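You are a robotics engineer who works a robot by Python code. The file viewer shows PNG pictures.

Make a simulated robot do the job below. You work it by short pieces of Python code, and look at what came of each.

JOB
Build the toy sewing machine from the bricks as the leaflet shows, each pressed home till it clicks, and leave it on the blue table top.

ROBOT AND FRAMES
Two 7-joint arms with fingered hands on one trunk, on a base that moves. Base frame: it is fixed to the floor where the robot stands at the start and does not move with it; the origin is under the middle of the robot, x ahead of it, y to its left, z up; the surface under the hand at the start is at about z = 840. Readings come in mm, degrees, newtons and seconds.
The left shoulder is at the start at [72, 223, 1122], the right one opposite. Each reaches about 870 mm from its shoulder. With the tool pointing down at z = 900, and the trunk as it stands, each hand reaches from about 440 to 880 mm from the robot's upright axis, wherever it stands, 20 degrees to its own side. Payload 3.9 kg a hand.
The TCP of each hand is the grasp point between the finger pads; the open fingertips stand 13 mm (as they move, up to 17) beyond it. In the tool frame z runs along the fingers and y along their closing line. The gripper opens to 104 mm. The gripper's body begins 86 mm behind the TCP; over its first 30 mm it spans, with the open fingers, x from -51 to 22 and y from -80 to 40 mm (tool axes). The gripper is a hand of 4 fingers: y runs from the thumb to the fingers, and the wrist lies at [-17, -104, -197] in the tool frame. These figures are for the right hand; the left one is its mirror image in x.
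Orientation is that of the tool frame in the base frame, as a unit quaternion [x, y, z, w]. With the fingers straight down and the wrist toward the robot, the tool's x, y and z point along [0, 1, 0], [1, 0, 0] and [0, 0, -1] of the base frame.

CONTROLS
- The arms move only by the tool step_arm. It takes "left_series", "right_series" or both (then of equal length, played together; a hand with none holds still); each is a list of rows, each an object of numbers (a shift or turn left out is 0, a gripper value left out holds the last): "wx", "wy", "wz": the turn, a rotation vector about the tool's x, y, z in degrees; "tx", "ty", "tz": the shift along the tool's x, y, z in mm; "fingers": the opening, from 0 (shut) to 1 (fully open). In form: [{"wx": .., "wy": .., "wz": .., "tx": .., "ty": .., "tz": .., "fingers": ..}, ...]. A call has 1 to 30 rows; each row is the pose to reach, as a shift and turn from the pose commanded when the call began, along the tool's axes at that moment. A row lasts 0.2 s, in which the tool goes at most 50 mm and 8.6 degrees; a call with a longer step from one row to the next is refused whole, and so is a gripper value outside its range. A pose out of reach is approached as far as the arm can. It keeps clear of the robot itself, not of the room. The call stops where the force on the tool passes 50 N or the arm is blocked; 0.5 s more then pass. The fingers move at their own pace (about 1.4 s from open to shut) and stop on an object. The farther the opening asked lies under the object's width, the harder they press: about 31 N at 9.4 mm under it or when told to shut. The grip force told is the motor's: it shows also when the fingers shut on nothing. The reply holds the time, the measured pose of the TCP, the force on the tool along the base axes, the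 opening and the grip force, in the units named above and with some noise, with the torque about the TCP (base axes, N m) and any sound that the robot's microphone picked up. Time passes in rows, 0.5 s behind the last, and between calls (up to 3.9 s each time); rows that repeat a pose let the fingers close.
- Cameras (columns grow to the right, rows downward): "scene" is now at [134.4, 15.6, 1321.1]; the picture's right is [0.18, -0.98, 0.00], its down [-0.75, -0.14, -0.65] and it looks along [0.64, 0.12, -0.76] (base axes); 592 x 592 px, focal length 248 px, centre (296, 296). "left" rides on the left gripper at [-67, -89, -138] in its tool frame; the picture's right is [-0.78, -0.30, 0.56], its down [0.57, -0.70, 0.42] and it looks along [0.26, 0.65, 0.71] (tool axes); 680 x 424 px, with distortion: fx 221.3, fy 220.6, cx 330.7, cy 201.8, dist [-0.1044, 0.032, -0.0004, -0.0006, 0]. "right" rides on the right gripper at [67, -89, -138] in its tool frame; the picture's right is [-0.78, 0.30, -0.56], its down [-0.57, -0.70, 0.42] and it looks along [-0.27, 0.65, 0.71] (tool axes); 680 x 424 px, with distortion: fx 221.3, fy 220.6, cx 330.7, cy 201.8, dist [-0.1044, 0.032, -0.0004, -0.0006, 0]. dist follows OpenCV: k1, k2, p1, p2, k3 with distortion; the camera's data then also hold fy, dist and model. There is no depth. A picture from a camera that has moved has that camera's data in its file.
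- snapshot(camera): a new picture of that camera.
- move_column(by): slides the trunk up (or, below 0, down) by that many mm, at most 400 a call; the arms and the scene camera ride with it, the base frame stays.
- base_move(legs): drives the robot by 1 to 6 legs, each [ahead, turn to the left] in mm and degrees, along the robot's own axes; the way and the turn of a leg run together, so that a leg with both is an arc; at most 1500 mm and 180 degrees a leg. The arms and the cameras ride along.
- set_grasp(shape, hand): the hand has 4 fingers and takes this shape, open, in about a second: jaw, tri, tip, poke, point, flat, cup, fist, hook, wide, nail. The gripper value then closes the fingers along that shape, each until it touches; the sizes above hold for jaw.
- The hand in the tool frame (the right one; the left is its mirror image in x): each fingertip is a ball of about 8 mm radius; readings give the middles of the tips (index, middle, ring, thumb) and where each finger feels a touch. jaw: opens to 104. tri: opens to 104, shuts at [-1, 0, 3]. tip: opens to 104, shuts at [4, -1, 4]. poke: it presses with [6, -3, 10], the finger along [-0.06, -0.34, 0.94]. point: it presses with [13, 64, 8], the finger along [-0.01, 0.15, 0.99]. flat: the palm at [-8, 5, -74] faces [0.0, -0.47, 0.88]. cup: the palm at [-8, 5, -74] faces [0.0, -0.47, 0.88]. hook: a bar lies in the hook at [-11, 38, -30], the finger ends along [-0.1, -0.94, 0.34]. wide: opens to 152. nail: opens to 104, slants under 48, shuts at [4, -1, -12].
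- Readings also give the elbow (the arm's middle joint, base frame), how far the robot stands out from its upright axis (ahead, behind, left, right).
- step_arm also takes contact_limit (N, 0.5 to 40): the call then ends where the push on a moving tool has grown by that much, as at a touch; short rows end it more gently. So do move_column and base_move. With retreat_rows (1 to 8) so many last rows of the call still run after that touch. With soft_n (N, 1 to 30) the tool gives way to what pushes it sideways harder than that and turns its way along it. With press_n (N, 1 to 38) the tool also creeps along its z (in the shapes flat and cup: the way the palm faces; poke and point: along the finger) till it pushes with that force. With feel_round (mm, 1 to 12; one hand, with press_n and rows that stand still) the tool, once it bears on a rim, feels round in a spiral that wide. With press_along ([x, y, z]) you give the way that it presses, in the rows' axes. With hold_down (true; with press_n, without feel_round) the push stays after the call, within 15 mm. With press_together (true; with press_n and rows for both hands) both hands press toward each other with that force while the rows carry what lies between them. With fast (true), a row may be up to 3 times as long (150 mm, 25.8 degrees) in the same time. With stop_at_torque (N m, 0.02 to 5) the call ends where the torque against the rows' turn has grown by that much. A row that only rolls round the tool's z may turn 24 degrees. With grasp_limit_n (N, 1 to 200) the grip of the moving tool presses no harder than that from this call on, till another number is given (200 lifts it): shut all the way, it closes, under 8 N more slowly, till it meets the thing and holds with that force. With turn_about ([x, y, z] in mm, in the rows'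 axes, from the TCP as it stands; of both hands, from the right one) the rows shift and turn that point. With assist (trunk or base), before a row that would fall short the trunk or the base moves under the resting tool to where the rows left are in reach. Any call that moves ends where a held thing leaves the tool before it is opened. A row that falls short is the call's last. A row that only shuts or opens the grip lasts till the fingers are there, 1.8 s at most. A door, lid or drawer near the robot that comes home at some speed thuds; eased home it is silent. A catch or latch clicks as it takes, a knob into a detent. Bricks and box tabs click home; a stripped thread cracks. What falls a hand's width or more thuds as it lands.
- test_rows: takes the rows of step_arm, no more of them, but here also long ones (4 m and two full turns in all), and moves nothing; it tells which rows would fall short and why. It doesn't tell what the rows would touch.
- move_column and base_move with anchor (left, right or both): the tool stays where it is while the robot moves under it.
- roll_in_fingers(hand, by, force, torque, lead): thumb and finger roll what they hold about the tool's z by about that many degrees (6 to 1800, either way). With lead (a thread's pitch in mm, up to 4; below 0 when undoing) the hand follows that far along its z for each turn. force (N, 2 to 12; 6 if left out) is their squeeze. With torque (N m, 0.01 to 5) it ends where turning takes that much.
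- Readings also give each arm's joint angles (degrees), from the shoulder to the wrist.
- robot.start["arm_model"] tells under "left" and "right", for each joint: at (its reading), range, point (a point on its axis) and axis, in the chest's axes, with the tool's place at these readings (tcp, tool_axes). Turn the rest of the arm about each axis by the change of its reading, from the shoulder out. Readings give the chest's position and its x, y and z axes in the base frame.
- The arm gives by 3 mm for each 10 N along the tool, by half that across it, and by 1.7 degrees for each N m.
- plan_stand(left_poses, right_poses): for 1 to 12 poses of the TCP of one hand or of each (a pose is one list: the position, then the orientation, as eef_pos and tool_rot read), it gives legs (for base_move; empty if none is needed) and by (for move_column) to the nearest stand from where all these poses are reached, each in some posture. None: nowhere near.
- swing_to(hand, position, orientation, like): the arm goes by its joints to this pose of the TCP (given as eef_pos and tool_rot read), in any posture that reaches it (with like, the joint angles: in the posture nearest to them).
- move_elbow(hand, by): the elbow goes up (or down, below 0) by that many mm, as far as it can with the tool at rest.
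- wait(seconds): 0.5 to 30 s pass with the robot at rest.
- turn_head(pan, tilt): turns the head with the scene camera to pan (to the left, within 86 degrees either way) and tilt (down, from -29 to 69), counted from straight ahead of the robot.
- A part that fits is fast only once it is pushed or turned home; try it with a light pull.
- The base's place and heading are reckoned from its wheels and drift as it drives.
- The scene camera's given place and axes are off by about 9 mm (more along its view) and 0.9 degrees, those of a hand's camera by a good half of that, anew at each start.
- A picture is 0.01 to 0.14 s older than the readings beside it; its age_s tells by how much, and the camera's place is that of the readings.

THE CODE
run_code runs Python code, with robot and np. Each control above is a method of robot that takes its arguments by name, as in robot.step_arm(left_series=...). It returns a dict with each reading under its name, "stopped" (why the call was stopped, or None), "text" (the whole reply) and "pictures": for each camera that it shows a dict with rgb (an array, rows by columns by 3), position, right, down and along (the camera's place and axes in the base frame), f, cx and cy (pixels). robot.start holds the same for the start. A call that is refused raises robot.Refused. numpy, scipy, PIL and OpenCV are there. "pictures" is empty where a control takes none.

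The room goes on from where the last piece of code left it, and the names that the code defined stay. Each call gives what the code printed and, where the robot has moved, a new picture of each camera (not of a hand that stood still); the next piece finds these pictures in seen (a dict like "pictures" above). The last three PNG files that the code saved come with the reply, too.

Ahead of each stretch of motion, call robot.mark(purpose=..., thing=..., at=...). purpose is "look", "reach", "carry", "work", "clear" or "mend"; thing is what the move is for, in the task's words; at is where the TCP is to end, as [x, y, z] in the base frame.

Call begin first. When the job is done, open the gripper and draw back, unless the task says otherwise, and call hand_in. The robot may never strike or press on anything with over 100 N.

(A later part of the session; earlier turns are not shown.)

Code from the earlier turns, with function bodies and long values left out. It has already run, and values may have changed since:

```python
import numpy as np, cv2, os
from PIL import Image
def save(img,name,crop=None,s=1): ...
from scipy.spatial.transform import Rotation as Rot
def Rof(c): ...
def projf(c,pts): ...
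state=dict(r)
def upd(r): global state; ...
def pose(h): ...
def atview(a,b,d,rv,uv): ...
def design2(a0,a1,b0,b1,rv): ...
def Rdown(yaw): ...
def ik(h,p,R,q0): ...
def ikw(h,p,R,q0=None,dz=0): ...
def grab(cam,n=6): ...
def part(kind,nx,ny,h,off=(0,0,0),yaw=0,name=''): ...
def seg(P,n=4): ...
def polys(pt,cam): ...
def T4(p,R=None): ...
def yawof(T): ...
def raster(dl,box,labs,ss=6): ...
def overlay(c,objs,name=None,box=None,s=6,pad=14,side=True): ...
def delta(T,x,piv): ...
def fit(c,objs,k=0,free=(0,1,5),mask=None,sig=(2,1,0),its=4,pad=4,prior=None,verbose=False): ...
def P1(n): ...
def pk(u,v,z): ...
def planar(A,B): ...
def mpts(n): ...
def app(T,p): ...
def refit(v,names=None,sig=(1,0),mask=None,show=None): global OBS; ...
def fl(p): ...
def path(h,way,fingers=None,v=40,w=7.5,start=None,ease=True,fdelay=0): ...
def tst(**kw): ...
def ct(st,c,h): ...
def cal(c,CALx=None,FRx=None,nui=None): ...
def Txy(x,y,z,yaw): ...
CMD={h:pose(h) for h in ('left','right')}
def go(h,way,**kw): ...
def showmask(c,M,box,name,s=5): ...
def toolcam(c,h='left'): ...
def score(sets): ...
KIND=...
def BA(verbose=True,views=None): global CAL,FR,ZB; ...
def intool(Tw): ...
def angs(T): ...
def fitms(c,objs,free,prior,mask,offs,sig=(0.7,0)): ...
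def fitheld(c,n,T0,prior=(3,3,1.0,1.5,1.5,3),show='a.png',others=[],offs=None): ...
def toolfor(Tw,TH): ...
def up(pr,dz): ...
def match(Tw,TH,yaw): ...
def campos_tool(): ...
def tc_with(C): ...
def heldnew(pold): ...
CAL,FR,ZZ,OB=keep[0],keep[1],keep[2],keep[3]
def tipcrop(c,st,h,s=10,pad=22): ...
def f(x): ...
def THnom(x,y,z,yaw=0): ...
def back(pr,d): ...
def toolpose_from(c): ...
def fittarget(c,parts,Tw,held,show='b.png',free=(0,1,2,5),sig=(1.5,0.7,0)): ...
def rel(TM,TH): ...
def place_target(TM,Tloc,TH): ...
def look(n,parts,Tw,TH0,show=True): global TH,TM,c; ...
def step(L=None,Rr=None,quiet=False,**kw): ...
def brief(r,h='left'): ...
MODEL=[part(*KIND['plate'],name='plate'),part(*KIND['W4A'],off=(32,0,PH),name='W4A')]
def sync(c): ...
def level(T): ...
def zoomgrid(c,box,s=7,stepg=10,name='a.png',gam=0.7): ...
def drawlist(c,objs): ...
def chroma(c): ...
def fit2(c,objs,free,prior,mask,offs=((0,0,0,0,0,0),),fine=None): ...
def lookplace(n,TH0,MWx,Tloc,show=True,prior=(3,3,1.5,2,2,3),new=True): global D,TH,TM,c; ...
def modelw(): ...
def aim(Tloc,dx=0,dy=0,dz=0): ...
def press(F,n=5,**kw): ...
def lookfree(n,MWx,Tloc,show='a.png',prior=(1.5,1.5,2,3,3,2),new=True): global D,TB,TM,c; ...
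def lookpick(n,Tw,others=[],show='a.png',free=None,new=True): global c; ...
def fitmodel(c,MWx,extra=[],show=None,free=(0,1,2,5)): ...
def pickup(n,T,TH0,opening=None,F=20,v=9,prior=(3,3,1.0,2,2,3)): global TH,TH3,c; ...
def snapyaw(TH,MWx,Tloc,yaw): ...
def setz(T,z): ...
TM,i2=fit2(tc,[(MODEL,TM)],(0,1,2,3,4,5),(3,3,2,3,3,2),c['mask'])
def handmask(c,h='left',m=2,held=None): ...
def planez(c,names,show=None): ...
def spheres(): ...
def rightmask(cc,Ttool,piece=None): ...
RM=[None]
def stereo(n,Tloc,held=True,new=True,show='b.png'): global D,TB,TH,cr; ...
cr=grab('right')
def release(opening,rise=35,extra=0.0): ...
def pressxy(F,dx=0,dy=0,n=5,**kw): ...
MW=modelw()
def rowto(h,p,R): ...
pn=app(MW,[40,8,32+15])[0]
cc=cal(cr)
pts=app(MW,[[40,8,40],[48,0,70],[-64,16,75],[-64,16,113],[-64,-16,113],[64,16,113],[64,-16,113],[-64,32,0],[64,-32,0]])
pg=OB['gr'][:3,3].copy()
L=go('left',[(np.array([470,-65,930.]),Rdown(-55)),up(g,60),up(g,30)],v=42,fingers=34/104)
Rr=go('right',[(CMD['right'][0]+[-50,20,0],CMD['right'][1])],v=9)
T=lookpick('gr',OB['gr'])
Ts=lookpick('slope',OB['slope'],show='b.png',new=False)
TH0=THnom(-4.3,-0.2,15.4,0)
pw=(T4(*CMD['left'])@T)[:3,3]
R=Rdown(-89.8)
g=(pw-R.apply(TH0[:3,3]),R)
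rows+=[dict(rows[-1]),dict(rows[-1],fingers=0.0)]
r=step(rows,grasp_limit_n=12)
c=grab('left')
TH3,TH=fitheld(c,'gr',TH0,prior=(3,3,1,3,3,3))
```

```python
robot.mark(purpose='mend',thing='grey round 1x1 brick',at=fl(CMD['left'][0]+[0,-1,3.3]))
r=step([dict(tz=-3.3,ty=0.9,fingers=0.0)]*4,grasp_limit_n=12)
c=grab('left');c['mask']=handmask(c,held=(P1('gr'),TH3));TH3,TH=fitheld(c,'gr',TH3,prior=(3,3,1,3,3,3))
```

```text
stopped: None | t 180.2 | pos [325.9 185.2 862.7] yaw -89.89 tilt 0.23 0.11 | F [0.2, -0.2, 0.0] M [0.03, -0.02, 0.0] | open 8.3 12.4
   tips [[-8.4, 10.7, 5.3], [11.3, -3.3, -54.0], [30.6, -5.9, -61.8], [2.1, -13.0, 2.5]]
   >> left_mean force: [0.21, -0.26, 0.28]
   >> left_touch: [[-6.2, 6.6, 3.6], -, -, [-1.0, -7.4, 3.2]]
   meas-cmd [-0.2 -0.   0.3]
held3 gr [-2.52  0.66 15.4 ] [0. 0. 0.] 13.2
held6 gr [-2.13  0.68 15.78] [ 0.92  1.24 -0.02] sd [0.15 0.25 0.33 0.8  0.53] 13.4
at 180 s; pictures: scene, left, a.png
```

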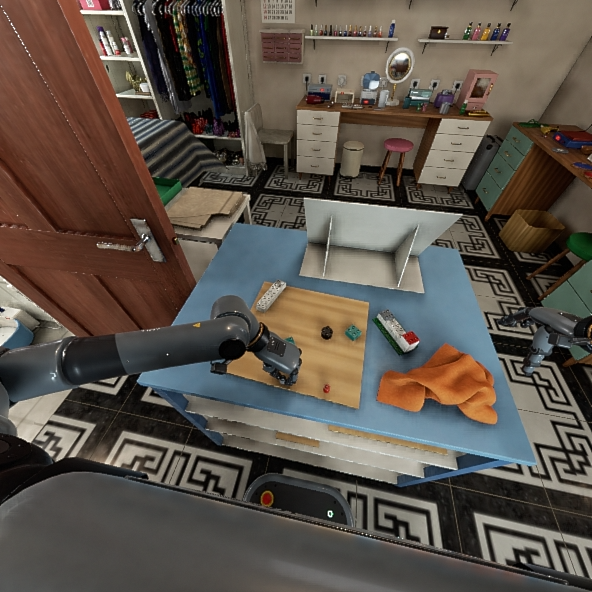

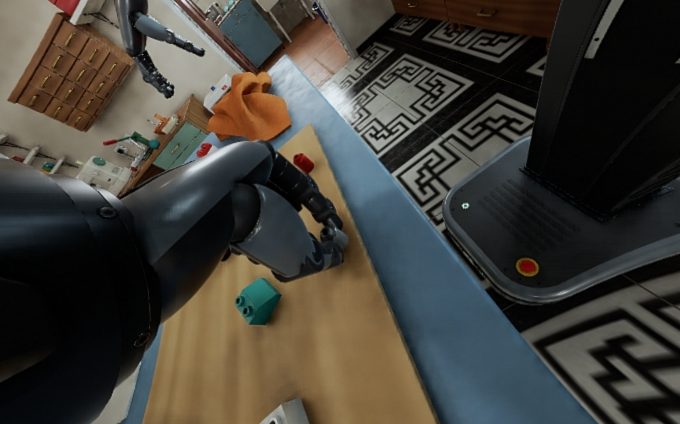

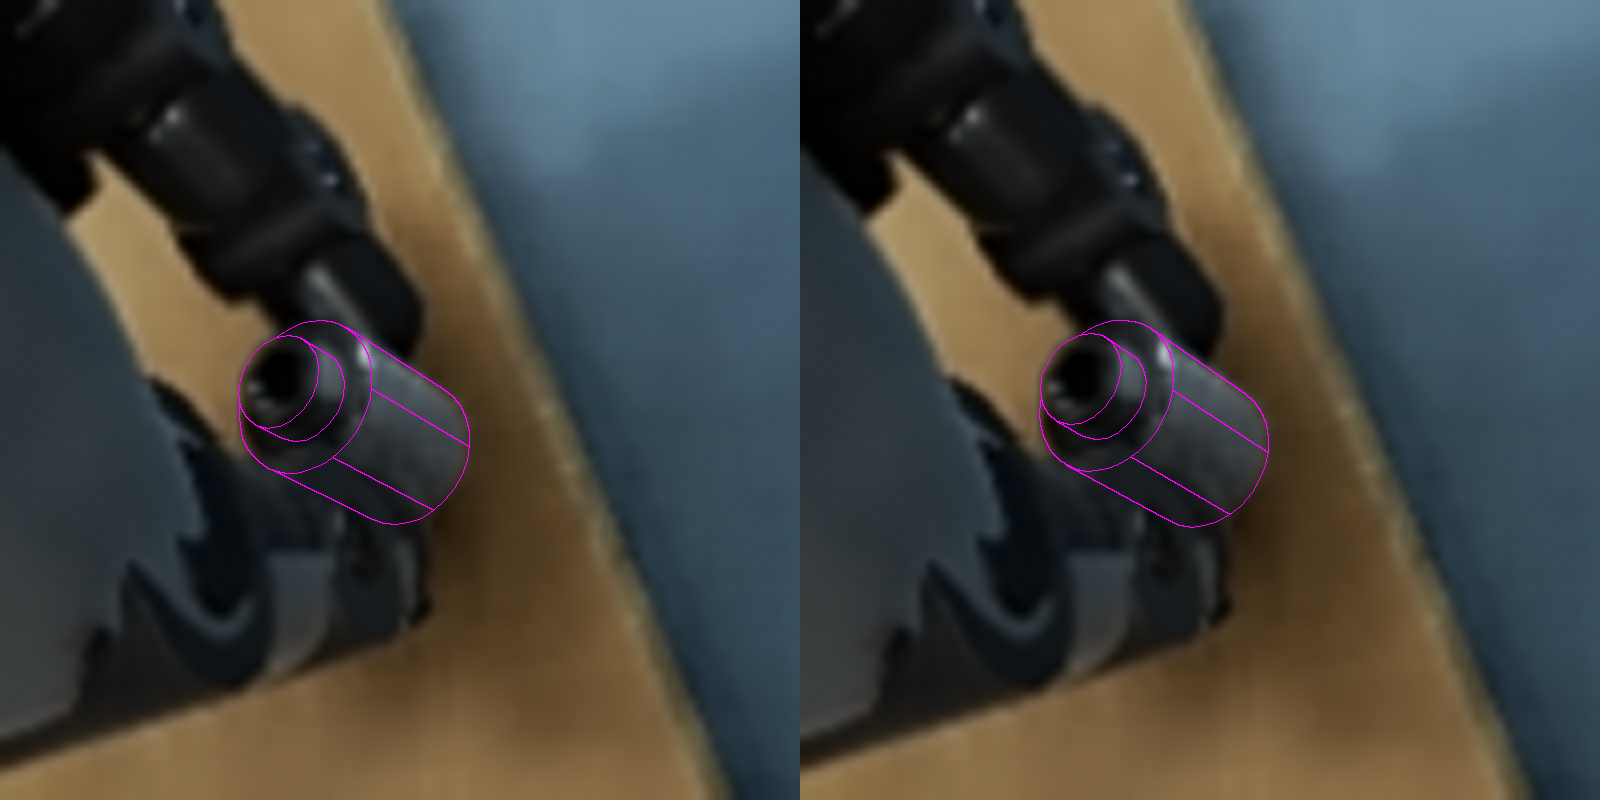

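```python
Tloc=Txy(40,8,32.0,0)
def rndyaw(TH,MWx,yaw):
    """turn the held round's frame about its axis so that the hand stands at yaw"""
    pr=toolfor(MWx,TH);y=pr[1].apply([0,1,0]);a=np.degrees(np.arctan2(y[1],y[0]))-yaw
    return TH@Txy(0,0,0,a)
TH=THnom(-3.0,0.0,14.6,0);TH=rndyaw(TH,MW,-73)
g=toolfor(MW@Tloc,TH);print(g[0],g[1].apply([0,1,0]))
robot.mark(purpose='carry',thing='grey round 1x1 brick',at=fl(g[0]))
p0,R0=CMD['left']
r=step(go('left',[(p0+[0,0,14],R0),(p0+[12,-12,45],R0),(g[0]+[-35,35,35],g[1]),up(g,24),up(g,10)],v=38))
D=lookplace('gr',TH,MW,Tloc,prior=(2,2,1.5,3,3,2)); D=stereo('gr',Tloc)
```

```text
[565.9 -59.6 885.2] [ 0.3 -1.   0. ]
stopped: None | t 183.2 | pos [565.9 -59.4 892. ] yaw -73.20 tilt 0.24 -0.08 | F [0.2, 0.2, -0.3] M [-0.04, 0.0, -0.02] | open 8.4 12.2
   tips [[-8.4, 10.7, 5.3], [10.6, -1.5, -57.6], [30.0, -4.2, -65.2], [0.2, -14.1, 2.8]]
   >> left_touch: [[-5.4, 7.3, 4.6], -, -, [-1.9, -7.4, 3.3]]
   meas-cmd [ 0.   0.2 -3.2]
held [-2.6  -0.22 16.08] [  6.8    0.42 -18.64] sd [0.14 0.23 0.28 0.58 0.36] 11.6
model [-38.13  22.57  56.17] [ -0.05  -0.27 -18.95] coarse [-38.65  23.45  57.25] -19.22 guess [-37.98  20.35  53.42] -18.82 sd [0.02 0.04 0.05 0.02] 16.4
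OFFSET [0.82 2.01 8.29] yaw,pitch,roll [-0.37 -1.78  6.62]
left  [0.82 2.01 8.29] [-0.37 -1.78  6.62]
right [2.4  1.92 6.43] [-0.35 -0.74  4.79]
BOTH  [0.71 1.76 8.09] [-0.36 -1.26  5.71]
rms 15.3 15.4 right model [535.51 -90.28 836.31] 35.58
at 183 s; pictures: scene, left, a.png, b.png
```

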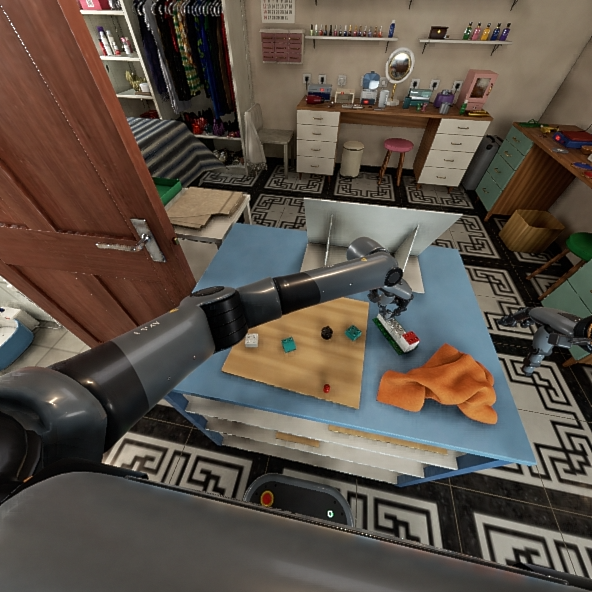

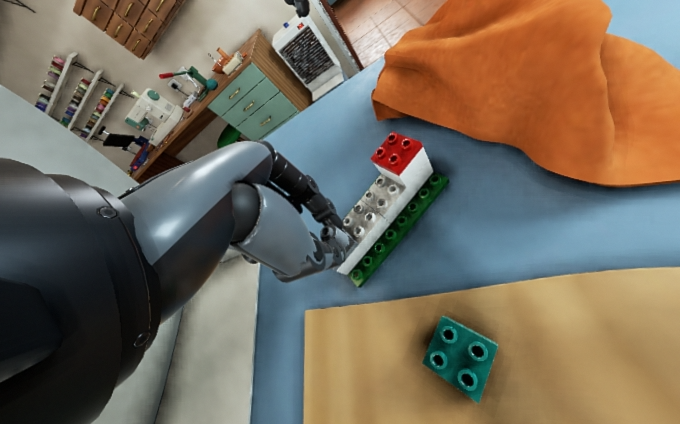

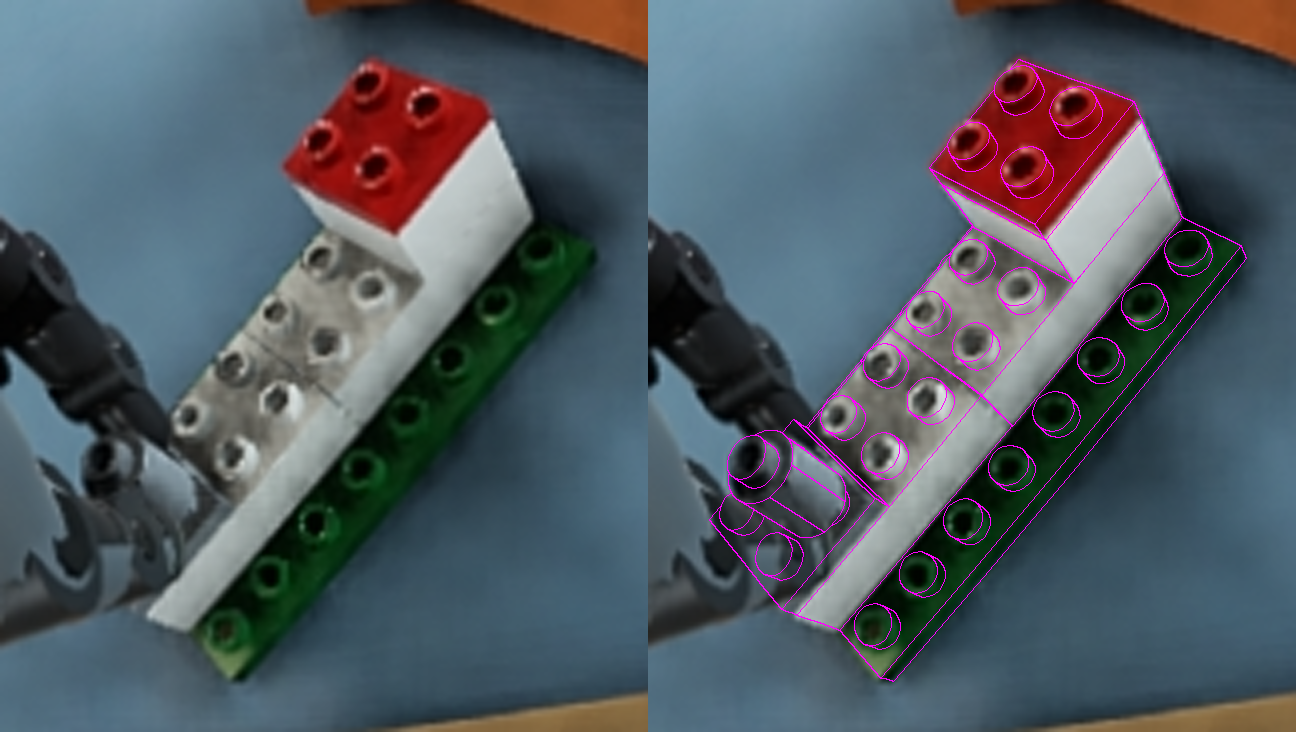

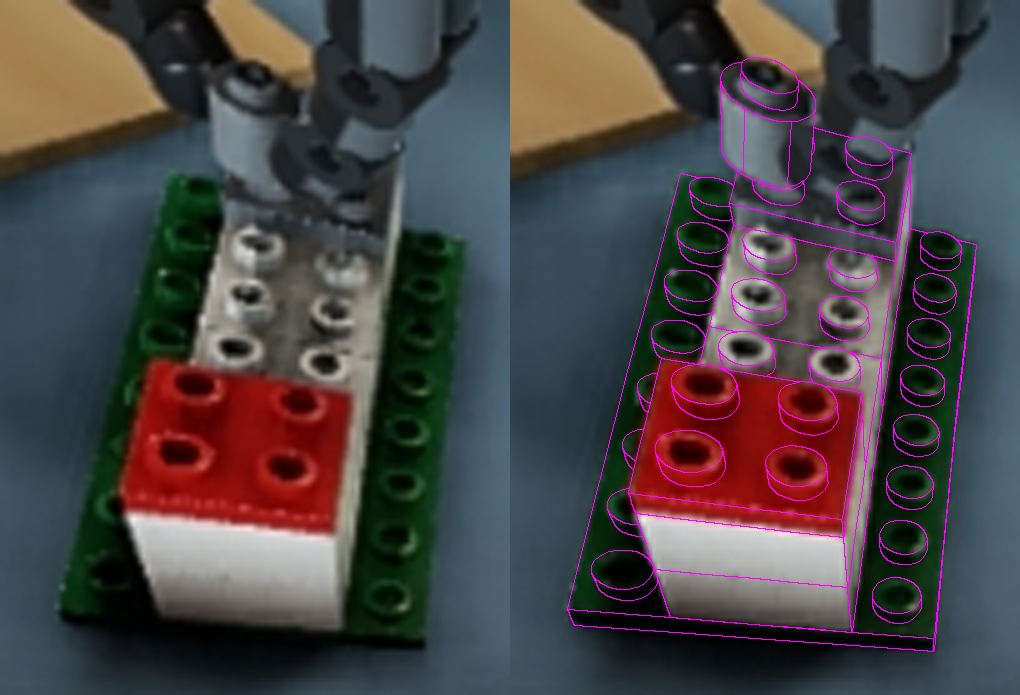

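```python
MW=modelw();print(MW[:3,3],yawof(MW))
g=aim(Tloc,0,0,5.8)
r=step(go('left',[g],v=3,w=2.5))
D=lookplace('gr',TH,MW,Tloc,prior=(2,2,1.5,3,3,2)); D=stereo('gr',Tloc)
def closeup(name='c.png',s=12,pad=16,n='gr',T=None):
    tc=toolcam(c);cc=cal(cr);Dm=np.linalg.inv(TM)@(TH if T is None else T);ims=[]
    for cam,M in ((tc,TM),(cc,RM[0])):
        uv=projf(cam,app(M@Dm,[[0,0,8]]))[0].round().astype(int);b=(uv[0]-pad-8,uv[1]-pad-8,uv[0]+pad+8,uv[1]+pad+8)
        ims.append(overlay(cam,[(MODEL,M),(P1(n),M@Dm)],None,box=b,s=s))
    Image.fromarray(np.concatenate(ims,0)).save(name)
closeup()
```

```text
[535.6 -92.4 835.8] 35.68301000878241
stopped: None | t 184.0 | pos [565.4 -59.6 892.4] yaw -72.75 tilt 0.63 5.77 | F [0.2, -0.7, 0.2] M [0.01, 0.02, 0.0] | open 8.4 11.9
   tips [[-8.4, 10.7, 5.3], [10.6, -1.5, -57.6], [30.0, -4.2, -65.2], [0.2, -14.1, 2.8]]
   >> left_touch: [[-6.3, 6.5, 3.8], -, -, [-2.6, -7.8, 3.0]]
   meas-cmd [0.2 0.7 2.5]
held [-2.03  2.94 19.  ] [  4.    -1.52 -18.56] sd [0.13 0.2  0.24 0.64 0.37] 10.8
model [-38.69  15.37  56.13] [  5.8    0.35 -18.31] coarse [-39.01  16.31  57.41] -18.52 guess [-38.58  15.87  58.55] -18.42 sd [0.02 0.04 0.06 0.02] 14.9
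OFFSET [-0.48 -4.12  4.06] yaw,pitch,roll [ 0.12  2.14 -1.47]
left  [-0.48 -4.12  4.06] [ 0.12  2.14 -1.47]
right [ 0.41 -1.06  6.1 ] [ 0.06  1.85 -2.23]
BOTH  [-0.91 -1.29  7.04] [ 0.09  1.99 -1.85]
rms 15.0 16.7 right model [536.04 -90.36 836.6 ] 35.59
at 184 s; pictures: scene, left, a.png, b.png, c.png
```

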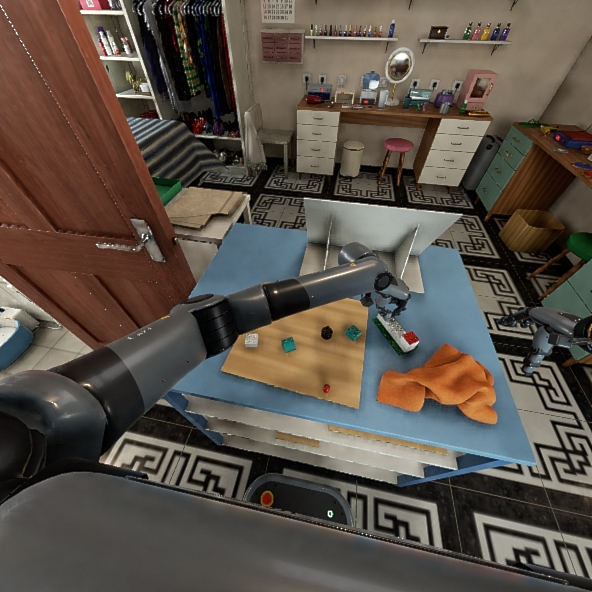

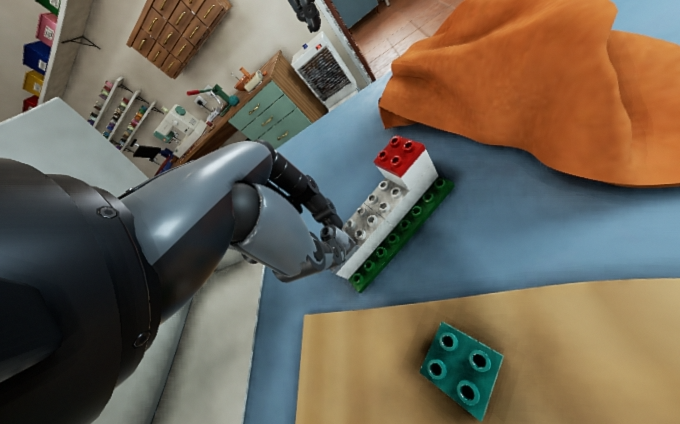

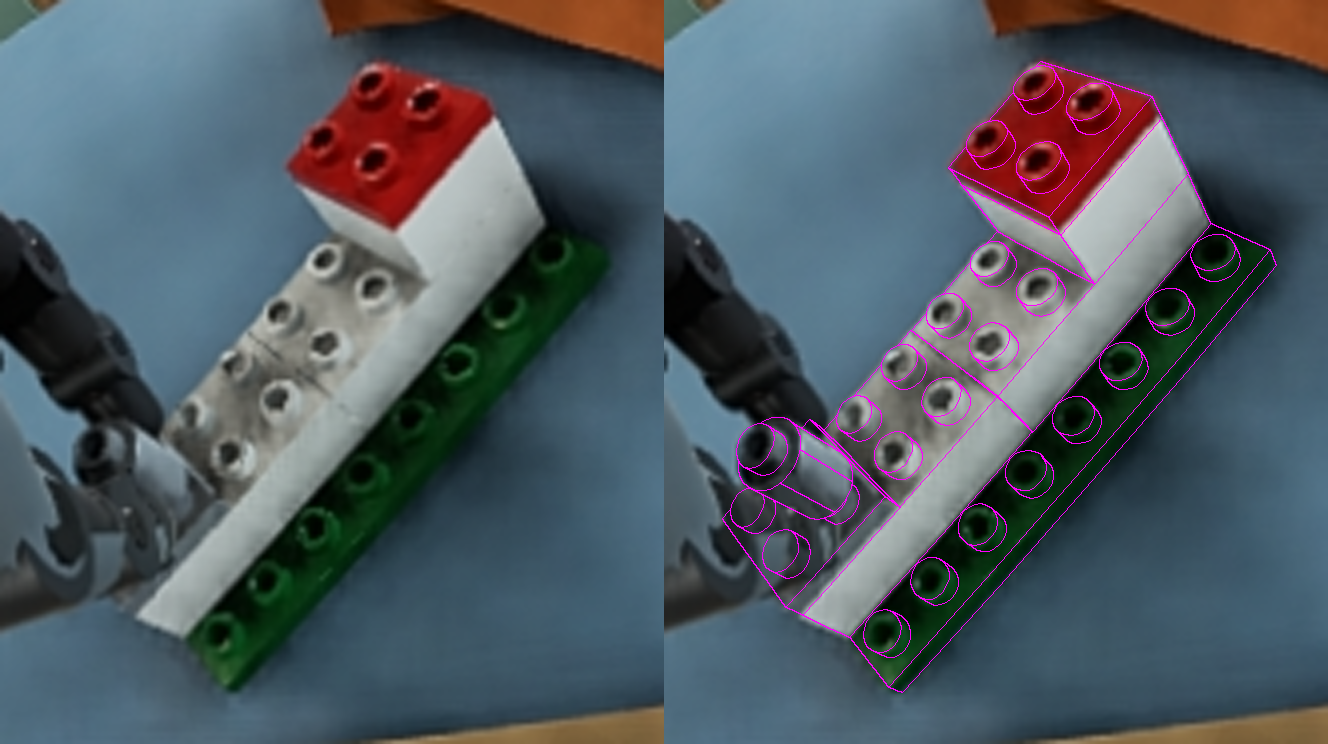

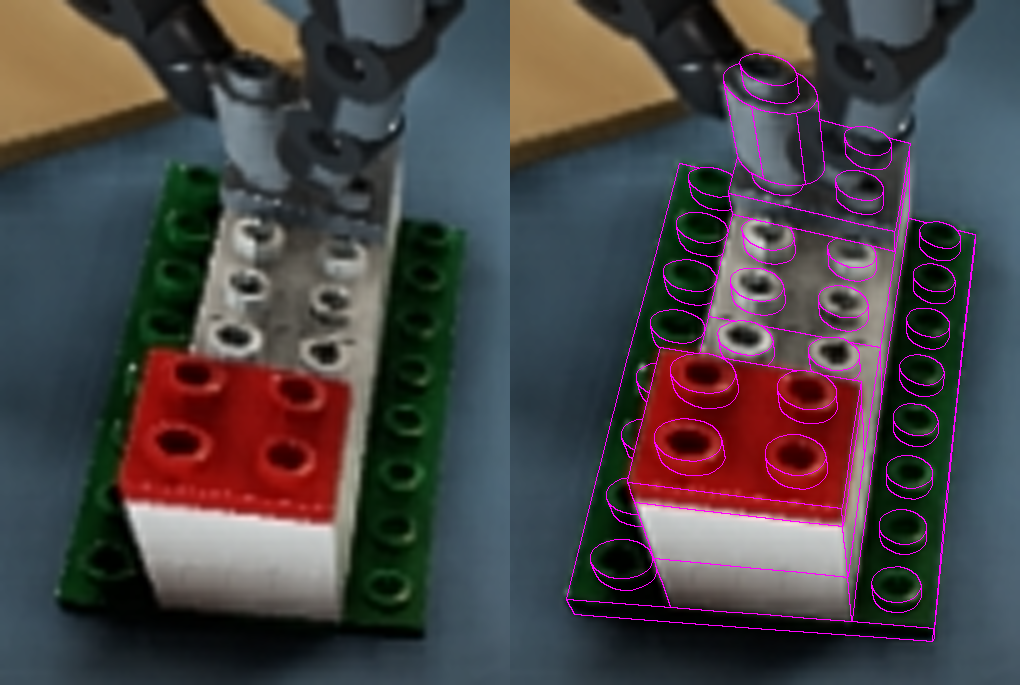

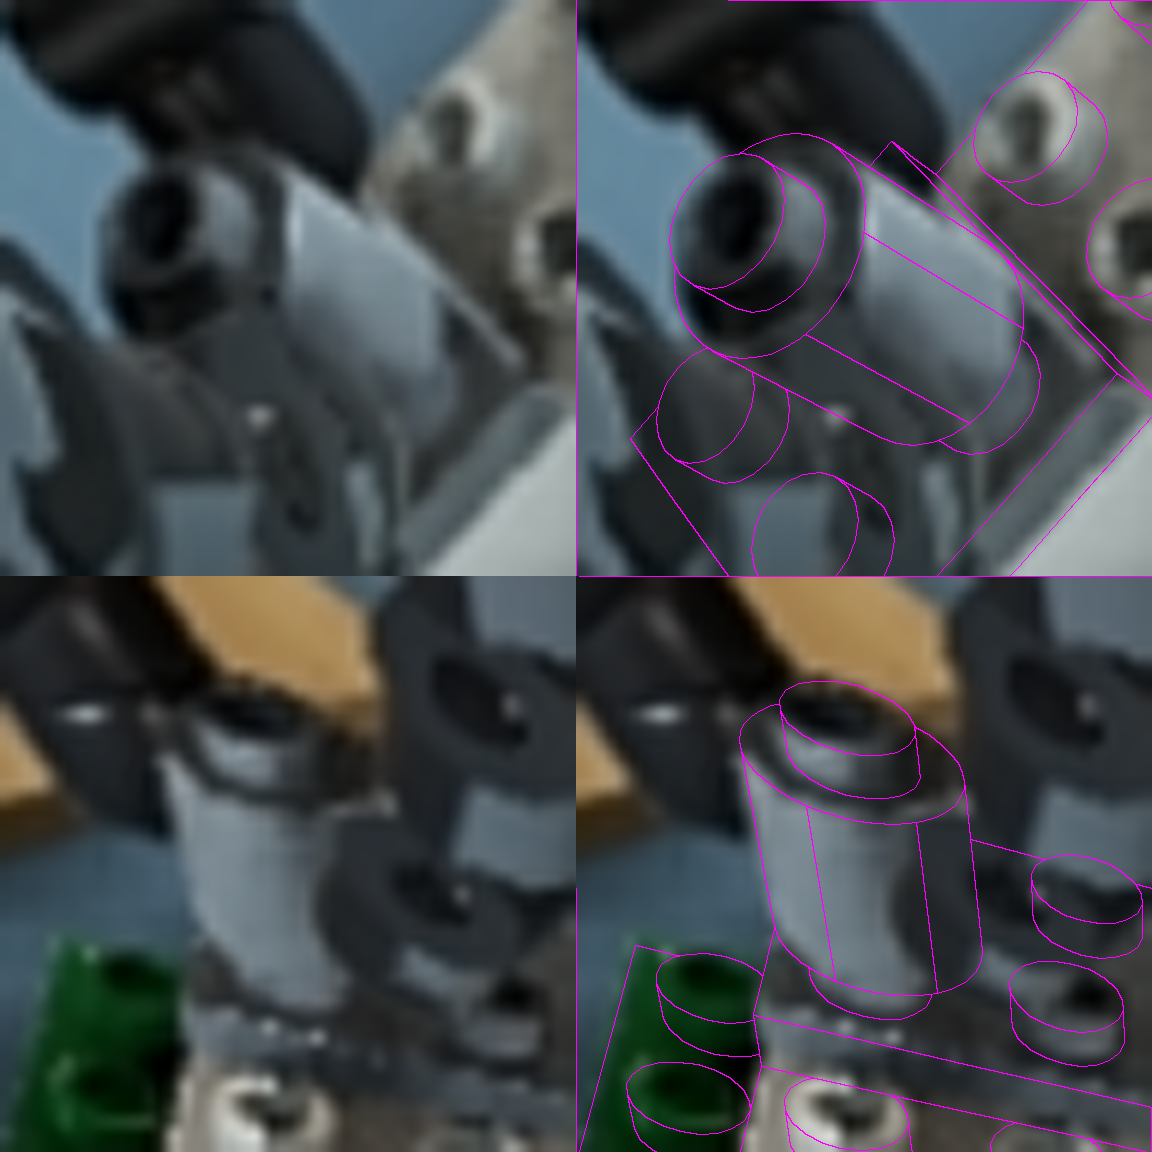

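```python
THA=np.linalg.inv(T4(*g))@MW@Tloc@Txy(0,0,5.8,0);THB=TH.copy()
for X in (THA,THB):
    Dx=np.linalg.inv(TM@Tloc)@X;print(np.round(X[:3,3],2),np.round(angs(X),1),'offset',np.round(Dx[:3,3],2),np.round(Rot.from_matrix(Dx[:3,:3]).as_euler('ZYX',degrees=True),1),'top',np.round(app(Dx,[0,0,23.7])[0],2))
def hole(cam,uv,rx=3.2,ry=3.2):
    gimg=cv2.resize(cam['rgb'].astype(np.float32).max(2),None,fx=6,fy=6,interpolation=cv2.INTER_CUBIC)
    u=np.array(uv,float)
    for it in range(4):
        cx,cy=(u+0.5)*6-0.5;x0,y0=int(cx)-40,int(cy)-40;yy,xx=np.mgrid[y0:y0+81,x0:x0+81]
        P=gimg[y0:y0+81,x0:x0+81];m=((xx-cx)/(6*rx))**2+((yy-cy)/(6*ry))**2<1
        lo=P[m].min();hi=np.percentile(P[m],75);w=np.clip((lo+0.6*(hi-lo))-P,0,None)*m
        u=(np.array([(w*xx).sum(),(w*yy).sum()])/w.sum()+0.5)/6-0.5
    return u
from scipy.optimize import least_squares
def tri(q0,show=True,rl=(3,3.5),rr=(3.2,2.2)):
    tc=toolcam(c);cc=cal(cr)
    ul=hole(tc,projf(tc,app(TM,q0))[0],*rl);ur=hole(cc,projf(cc,app(RM[0],q0))[0],*rr)
    f=lambda q:np.r_[projf(tc,app(TM,q))[0]-ul,projf(cc,app(RM[0],q))[0]-ur]
    s=least_squares(f,np.array(q0,float))
    if show:print(np.round(q0,1),'res px',np.round(-f(np.array(q0,float)),2),'-> d',np.round(s.x-q0,2),'fit',np.round(s.fun,2))
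    return s.x
for q in ([24,8,30.1],[24,-8,30.1],[8,8,30.1],[8,-8,30.1],[-8,8,30.1],[-40,8,55.7],[-40,-8,55.7]):tri(np.array(q))
q=tri(app(np.linalg.inv(TM)@TH,[0,0,23.7])[0]);print(q-[40,8,32+23.7])
```

```text
[-2.6  0.1 16.3] [  5.8   0.1 -18.6] offset [-0.1 -0.9  6.5] [0.3 0.3 0.1] top [ 0.  -1.  30.2]
[-3.3  0.7 15.8] [  3.6  -1.3 -18.5] offset [-0.9 -1.3  7. ] [ 0.1  2.  -1.8] top [-0.1 -0.5 30.7]
[24.   8.  30.1] res px [0.2 0.5 0.4 0.4] -> d [ 0.2 -0.2 -0.9] fit [-0. -0. -0.  0.]
[24.  -8.  30.1] res px [0.3 0.8 0.2 0.2] -> d [ 0.5 -0.  -0.9] fit [-0.1 -0.  -0.1  0.1]
[ 8.   8.  30.1] res px [0.2 0.9 0.6 0.7] -> d [ 0.4 -0.4 -1.5] fit [-0. -0. -0.  0.]
[ 8.  -8.  30.1] res px [-1.1  0.8 -0.2 -0.1] -> d [ 1.  -0.  -0.1] fit [ 0.5  0.   0.4 -0.4]
[-8.   8.  30.1] res px [-0.4  0.4 -0.4 -0. ] -> d [ 0.4  0.2 -0. ] fit [ 0.3 -0.   0.2 -0.2]
[-40.    8.   55.7] res px [-0.1  0.   0.1  0.5] -> d [-0.1 -0.2 -0.3] fit [ 0.2 -0.   0.1 -0.1]
[-40.   -8.   55.7] res px [ 0.  -0.1  0.5  0.7] -> d [-0.3 -0.5 -0.5] fit [ 0.1 -0.   0.1 -0.1]
[39.9  7.5 62.7] res px [ 1.6  0.2 -3.1 -0.5] -> d [-1.1  2.3  0.6] fit [ 0.1  0.   0.1 -0.1]
[-1.2  1.8  7.7]
at 184 s; pictures: none, as the robot has not moved
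```

```python
TH=T4(0.5*(THA[:3,3]+THB[:3,3]),Rot.from_matrix(np.array([THA[:3,:3],THB[:3,:3]])).mean().as_matrix());THg=TH.copy();TMprev=TM.copy()
robot.mark(purpose='work',thing='grey round 1x1 brick',at=fl(pose('left')[0]-[0,0,6.7]))
r=pressxy(4,0.5,1.1,6)
D=lookplace('gr',THg,MW,Tloc,prior=(1,1,1,2,2,2)); D=stereo('gr',Tloc)
print('by grip',np.round((np.linalg.inv(TM@Tloc)@THg)[:3,3],2));closeup()
```

```text
stopped: None | t 185.4 | pos [565.  -59.5 889.8] yaw -72.75 tilt 0.74 5.79 | F [0.3, 0.2, 3.7] M [0.02, 0.01, 0.01] | open 8.4 12.2
   tips [[-8.4, 10.7, 5.3], [10.6, -1.5, -57.6], [30.0, -4.2, -65.2], [0.1, -13.3, 3.1]]
   >> left_mean force: [-0.1, 0.03, 2.57]
   >> left_touch: [[-6.4, 7.0, 4.2], -, -, [-1.4, -7.6, 2.9]]
   meas-cmd [-0.2 -0.3  2. ]
held [-2.32  2.21 17.44] [  3.93  -1.64 -18.53] sd [0.1  0.2  0.26 0.59 0.36] 15.0
model [-38.5   16.3   52.98] [  5.8    0.27 -18.35] coarse [-39.04  17.39  54.35] -18.49 guess [-38.26  16.68  55.31] -18.36 sd [0.02 0.03 0.05 0.02] 15.2
OFFSET [-0.49 -2.57  2.37] yaw,pitch,roll [ 0.05  2.19 -1.54]
left  [-0.49 -2.57  2.37] [ 0.05  2.19 -1.54]
right [ 2.25 -0.02  1.94] [ 0.07  0.27 -0.77]
BOTH  [-0.47 -0.69  4.01] [ 0.07  1.23 -1.15]
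rms 15.0 14.7 right model [535.53 -91.7  836.78] 35.65
by grip [-0.5 -0.5  3.6]
at 185 s; pictures: scene, left, a.png, b.png, c.png
```

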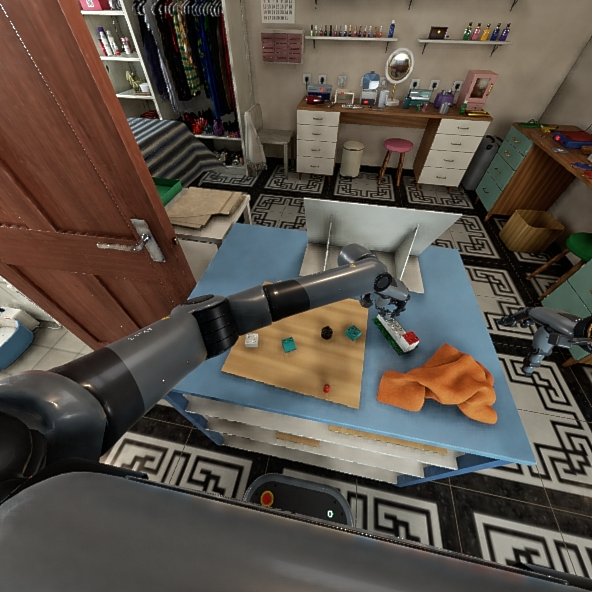

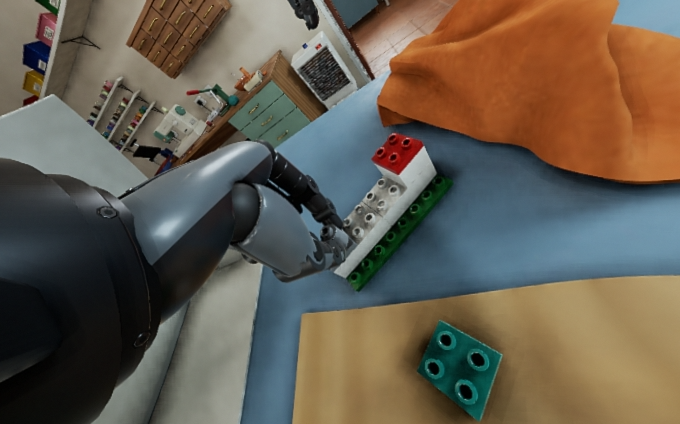

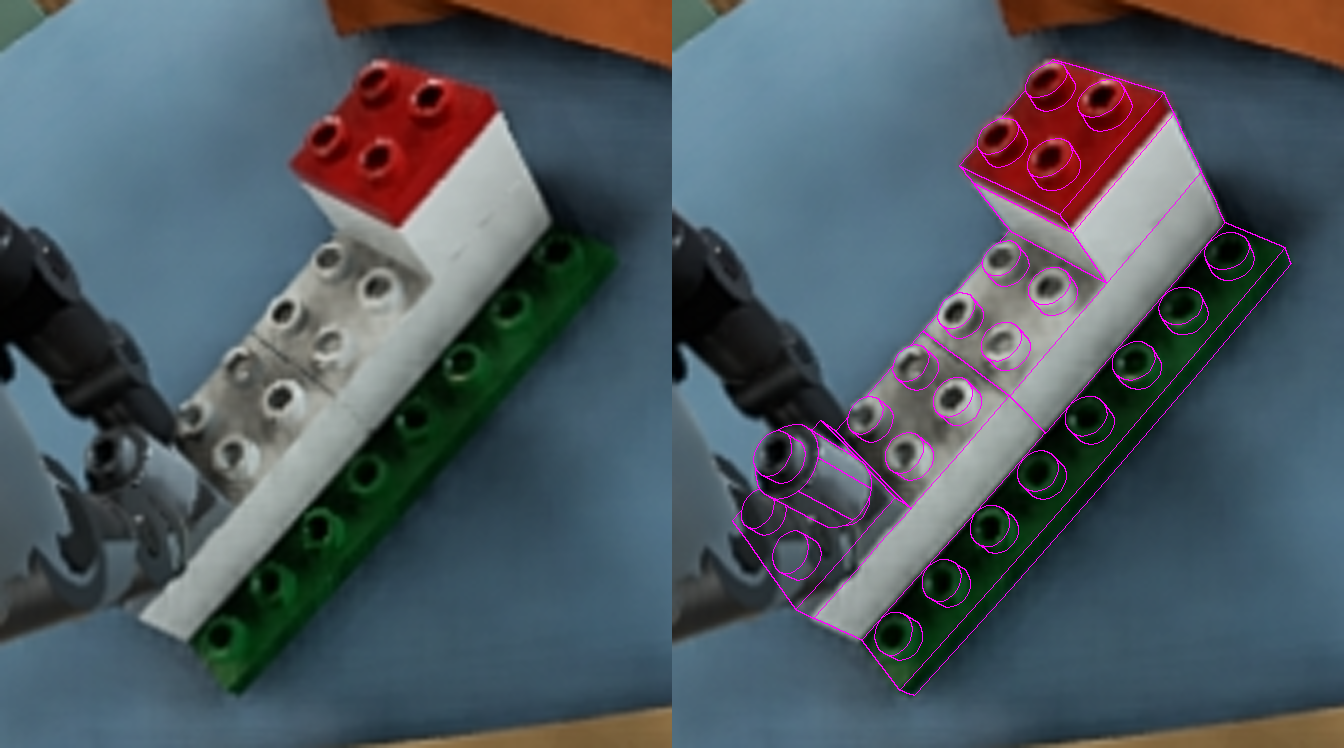

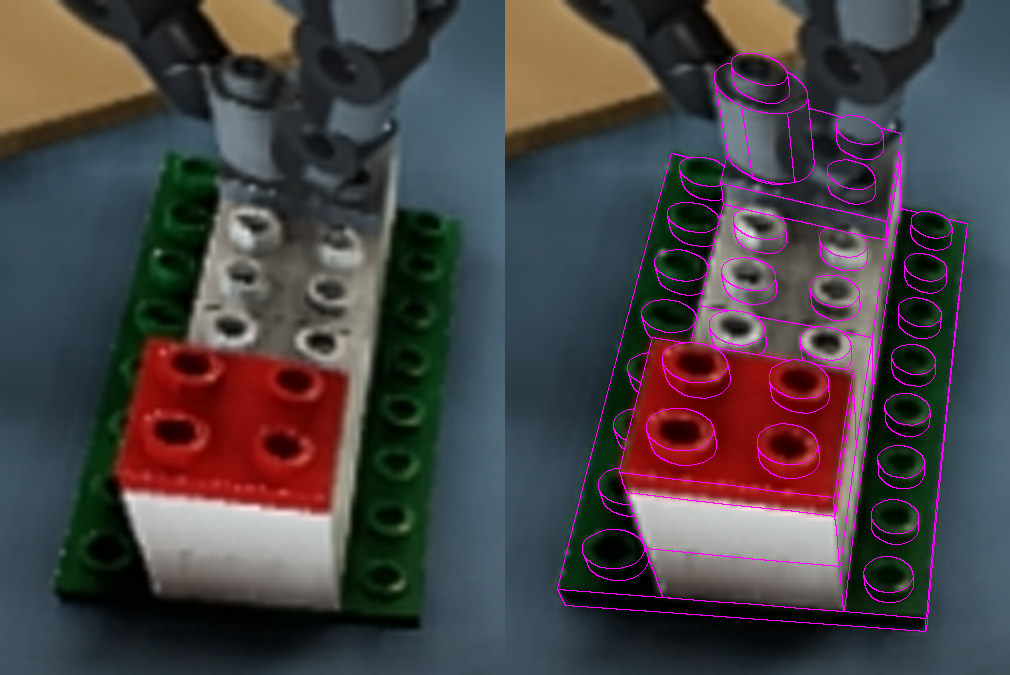

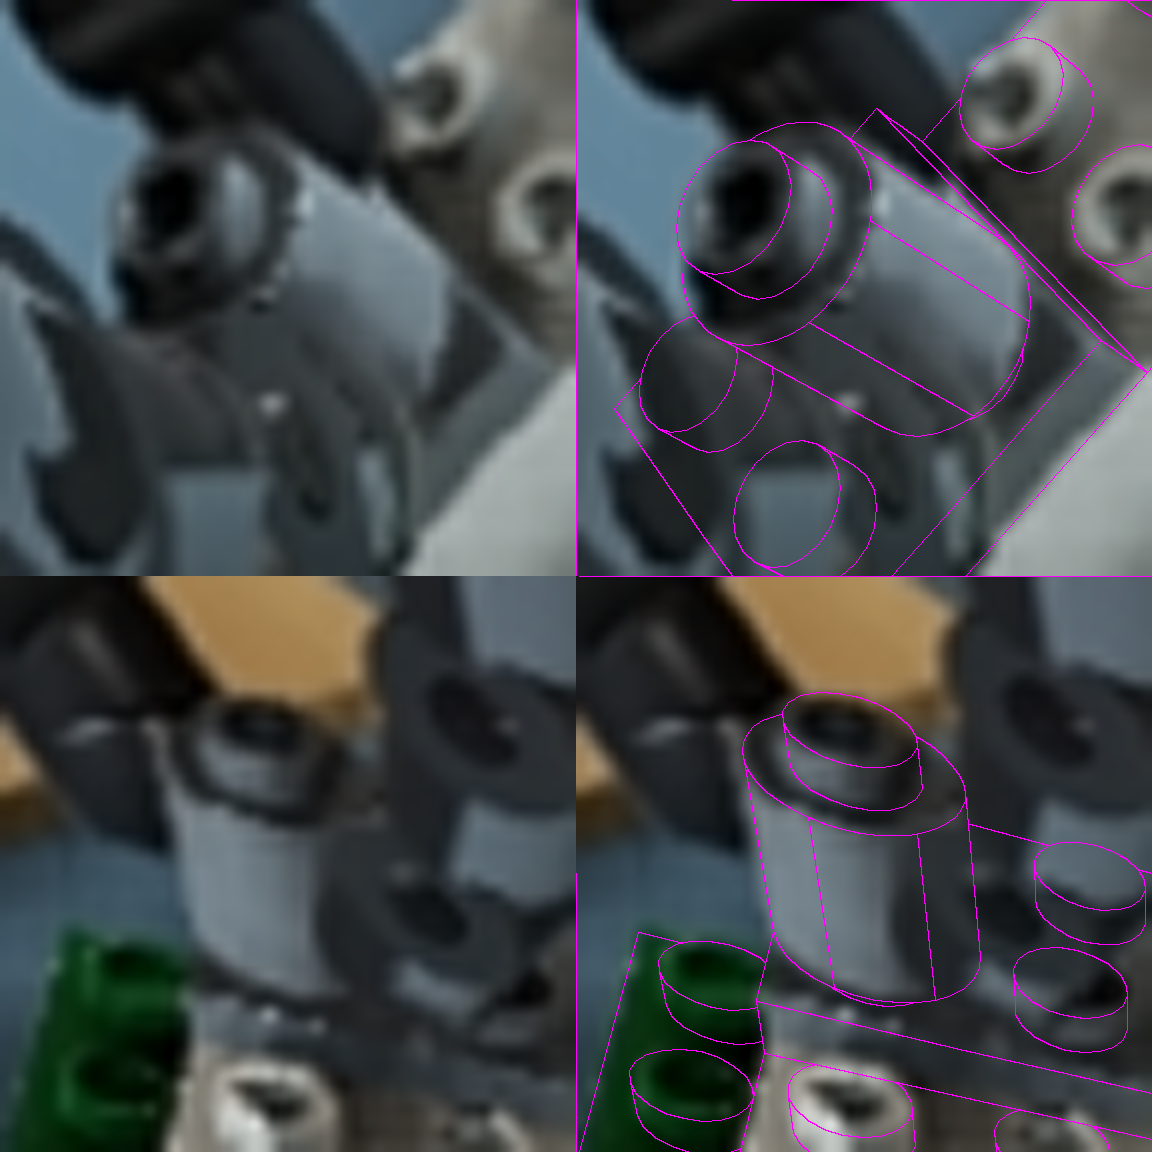

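```python
r=pressxy(10,0.3,0.3,6,grasp_limit_n=16)
D=lookplace('gr',THg,MW,Tloc,prior=(1,1,1,2,2,2)); D=stereo('gr',Tloc)
print('by grip',np.round((np.linalg.inv(TM@Tloc)@THg)[:3,3],2));closeup()
```

```text
stopped: None | t 186.8 | pos [564.  -60.3 889.4] yaw -72.75 tilt 0.72 5.90 | F [-0.4, -0.1, 10.4] M [0.01, 0.02, -0.02] | open 8.3 16.3
   tips [[-8.2, 12.0, 5.0], [10.6, -1.5, -57.6], [30.0, -4.2, -65.2], [1.2, -12.0, 2.2]]
   >> left_mean force: [-0.78, 0.05, 8.68]
   >> left_touch: [[-5.3, 6.4, 3.8], -, -, [-0.6, -6.8, 2.9]]
   meas-cmd [-1.3 -1.5  5.6]
held [-2.62  1.09 14.27] [  6.21  -0.59 -18.67] sd [0.1  0.26 0.29 0.71 0.44] 17.4
model [-38.    16.67  51.88] [  6.01   0.29 -18.4 ] coarse [-38.36  17.37  52.73] -18.55 guess [-37.95  16.11  55.06] -18.44 sd [0.02 0.04 0.05 0.02] 15.0
OFFSET [-0.71 -0.62  4.2 ] yaw,pitch,roll [0.23 0.84 0.35]
left  [-0.71 -0.62  4.2 ] [0.23 0.84 0.35]
right [2.56 0.16 1.92] [ 0.2  -1.27  0.85]
BOTH  [-0.34 -0.45  4.17] [ 0.22 -0.22  0.6 ]
rms 15.2 15.7 right model [536.02 -90.79 837.34] 35.62
by grip [-0.8 -0.   2.4]
at 187 s; pictures: scene, a.png, b.png, c.png
```

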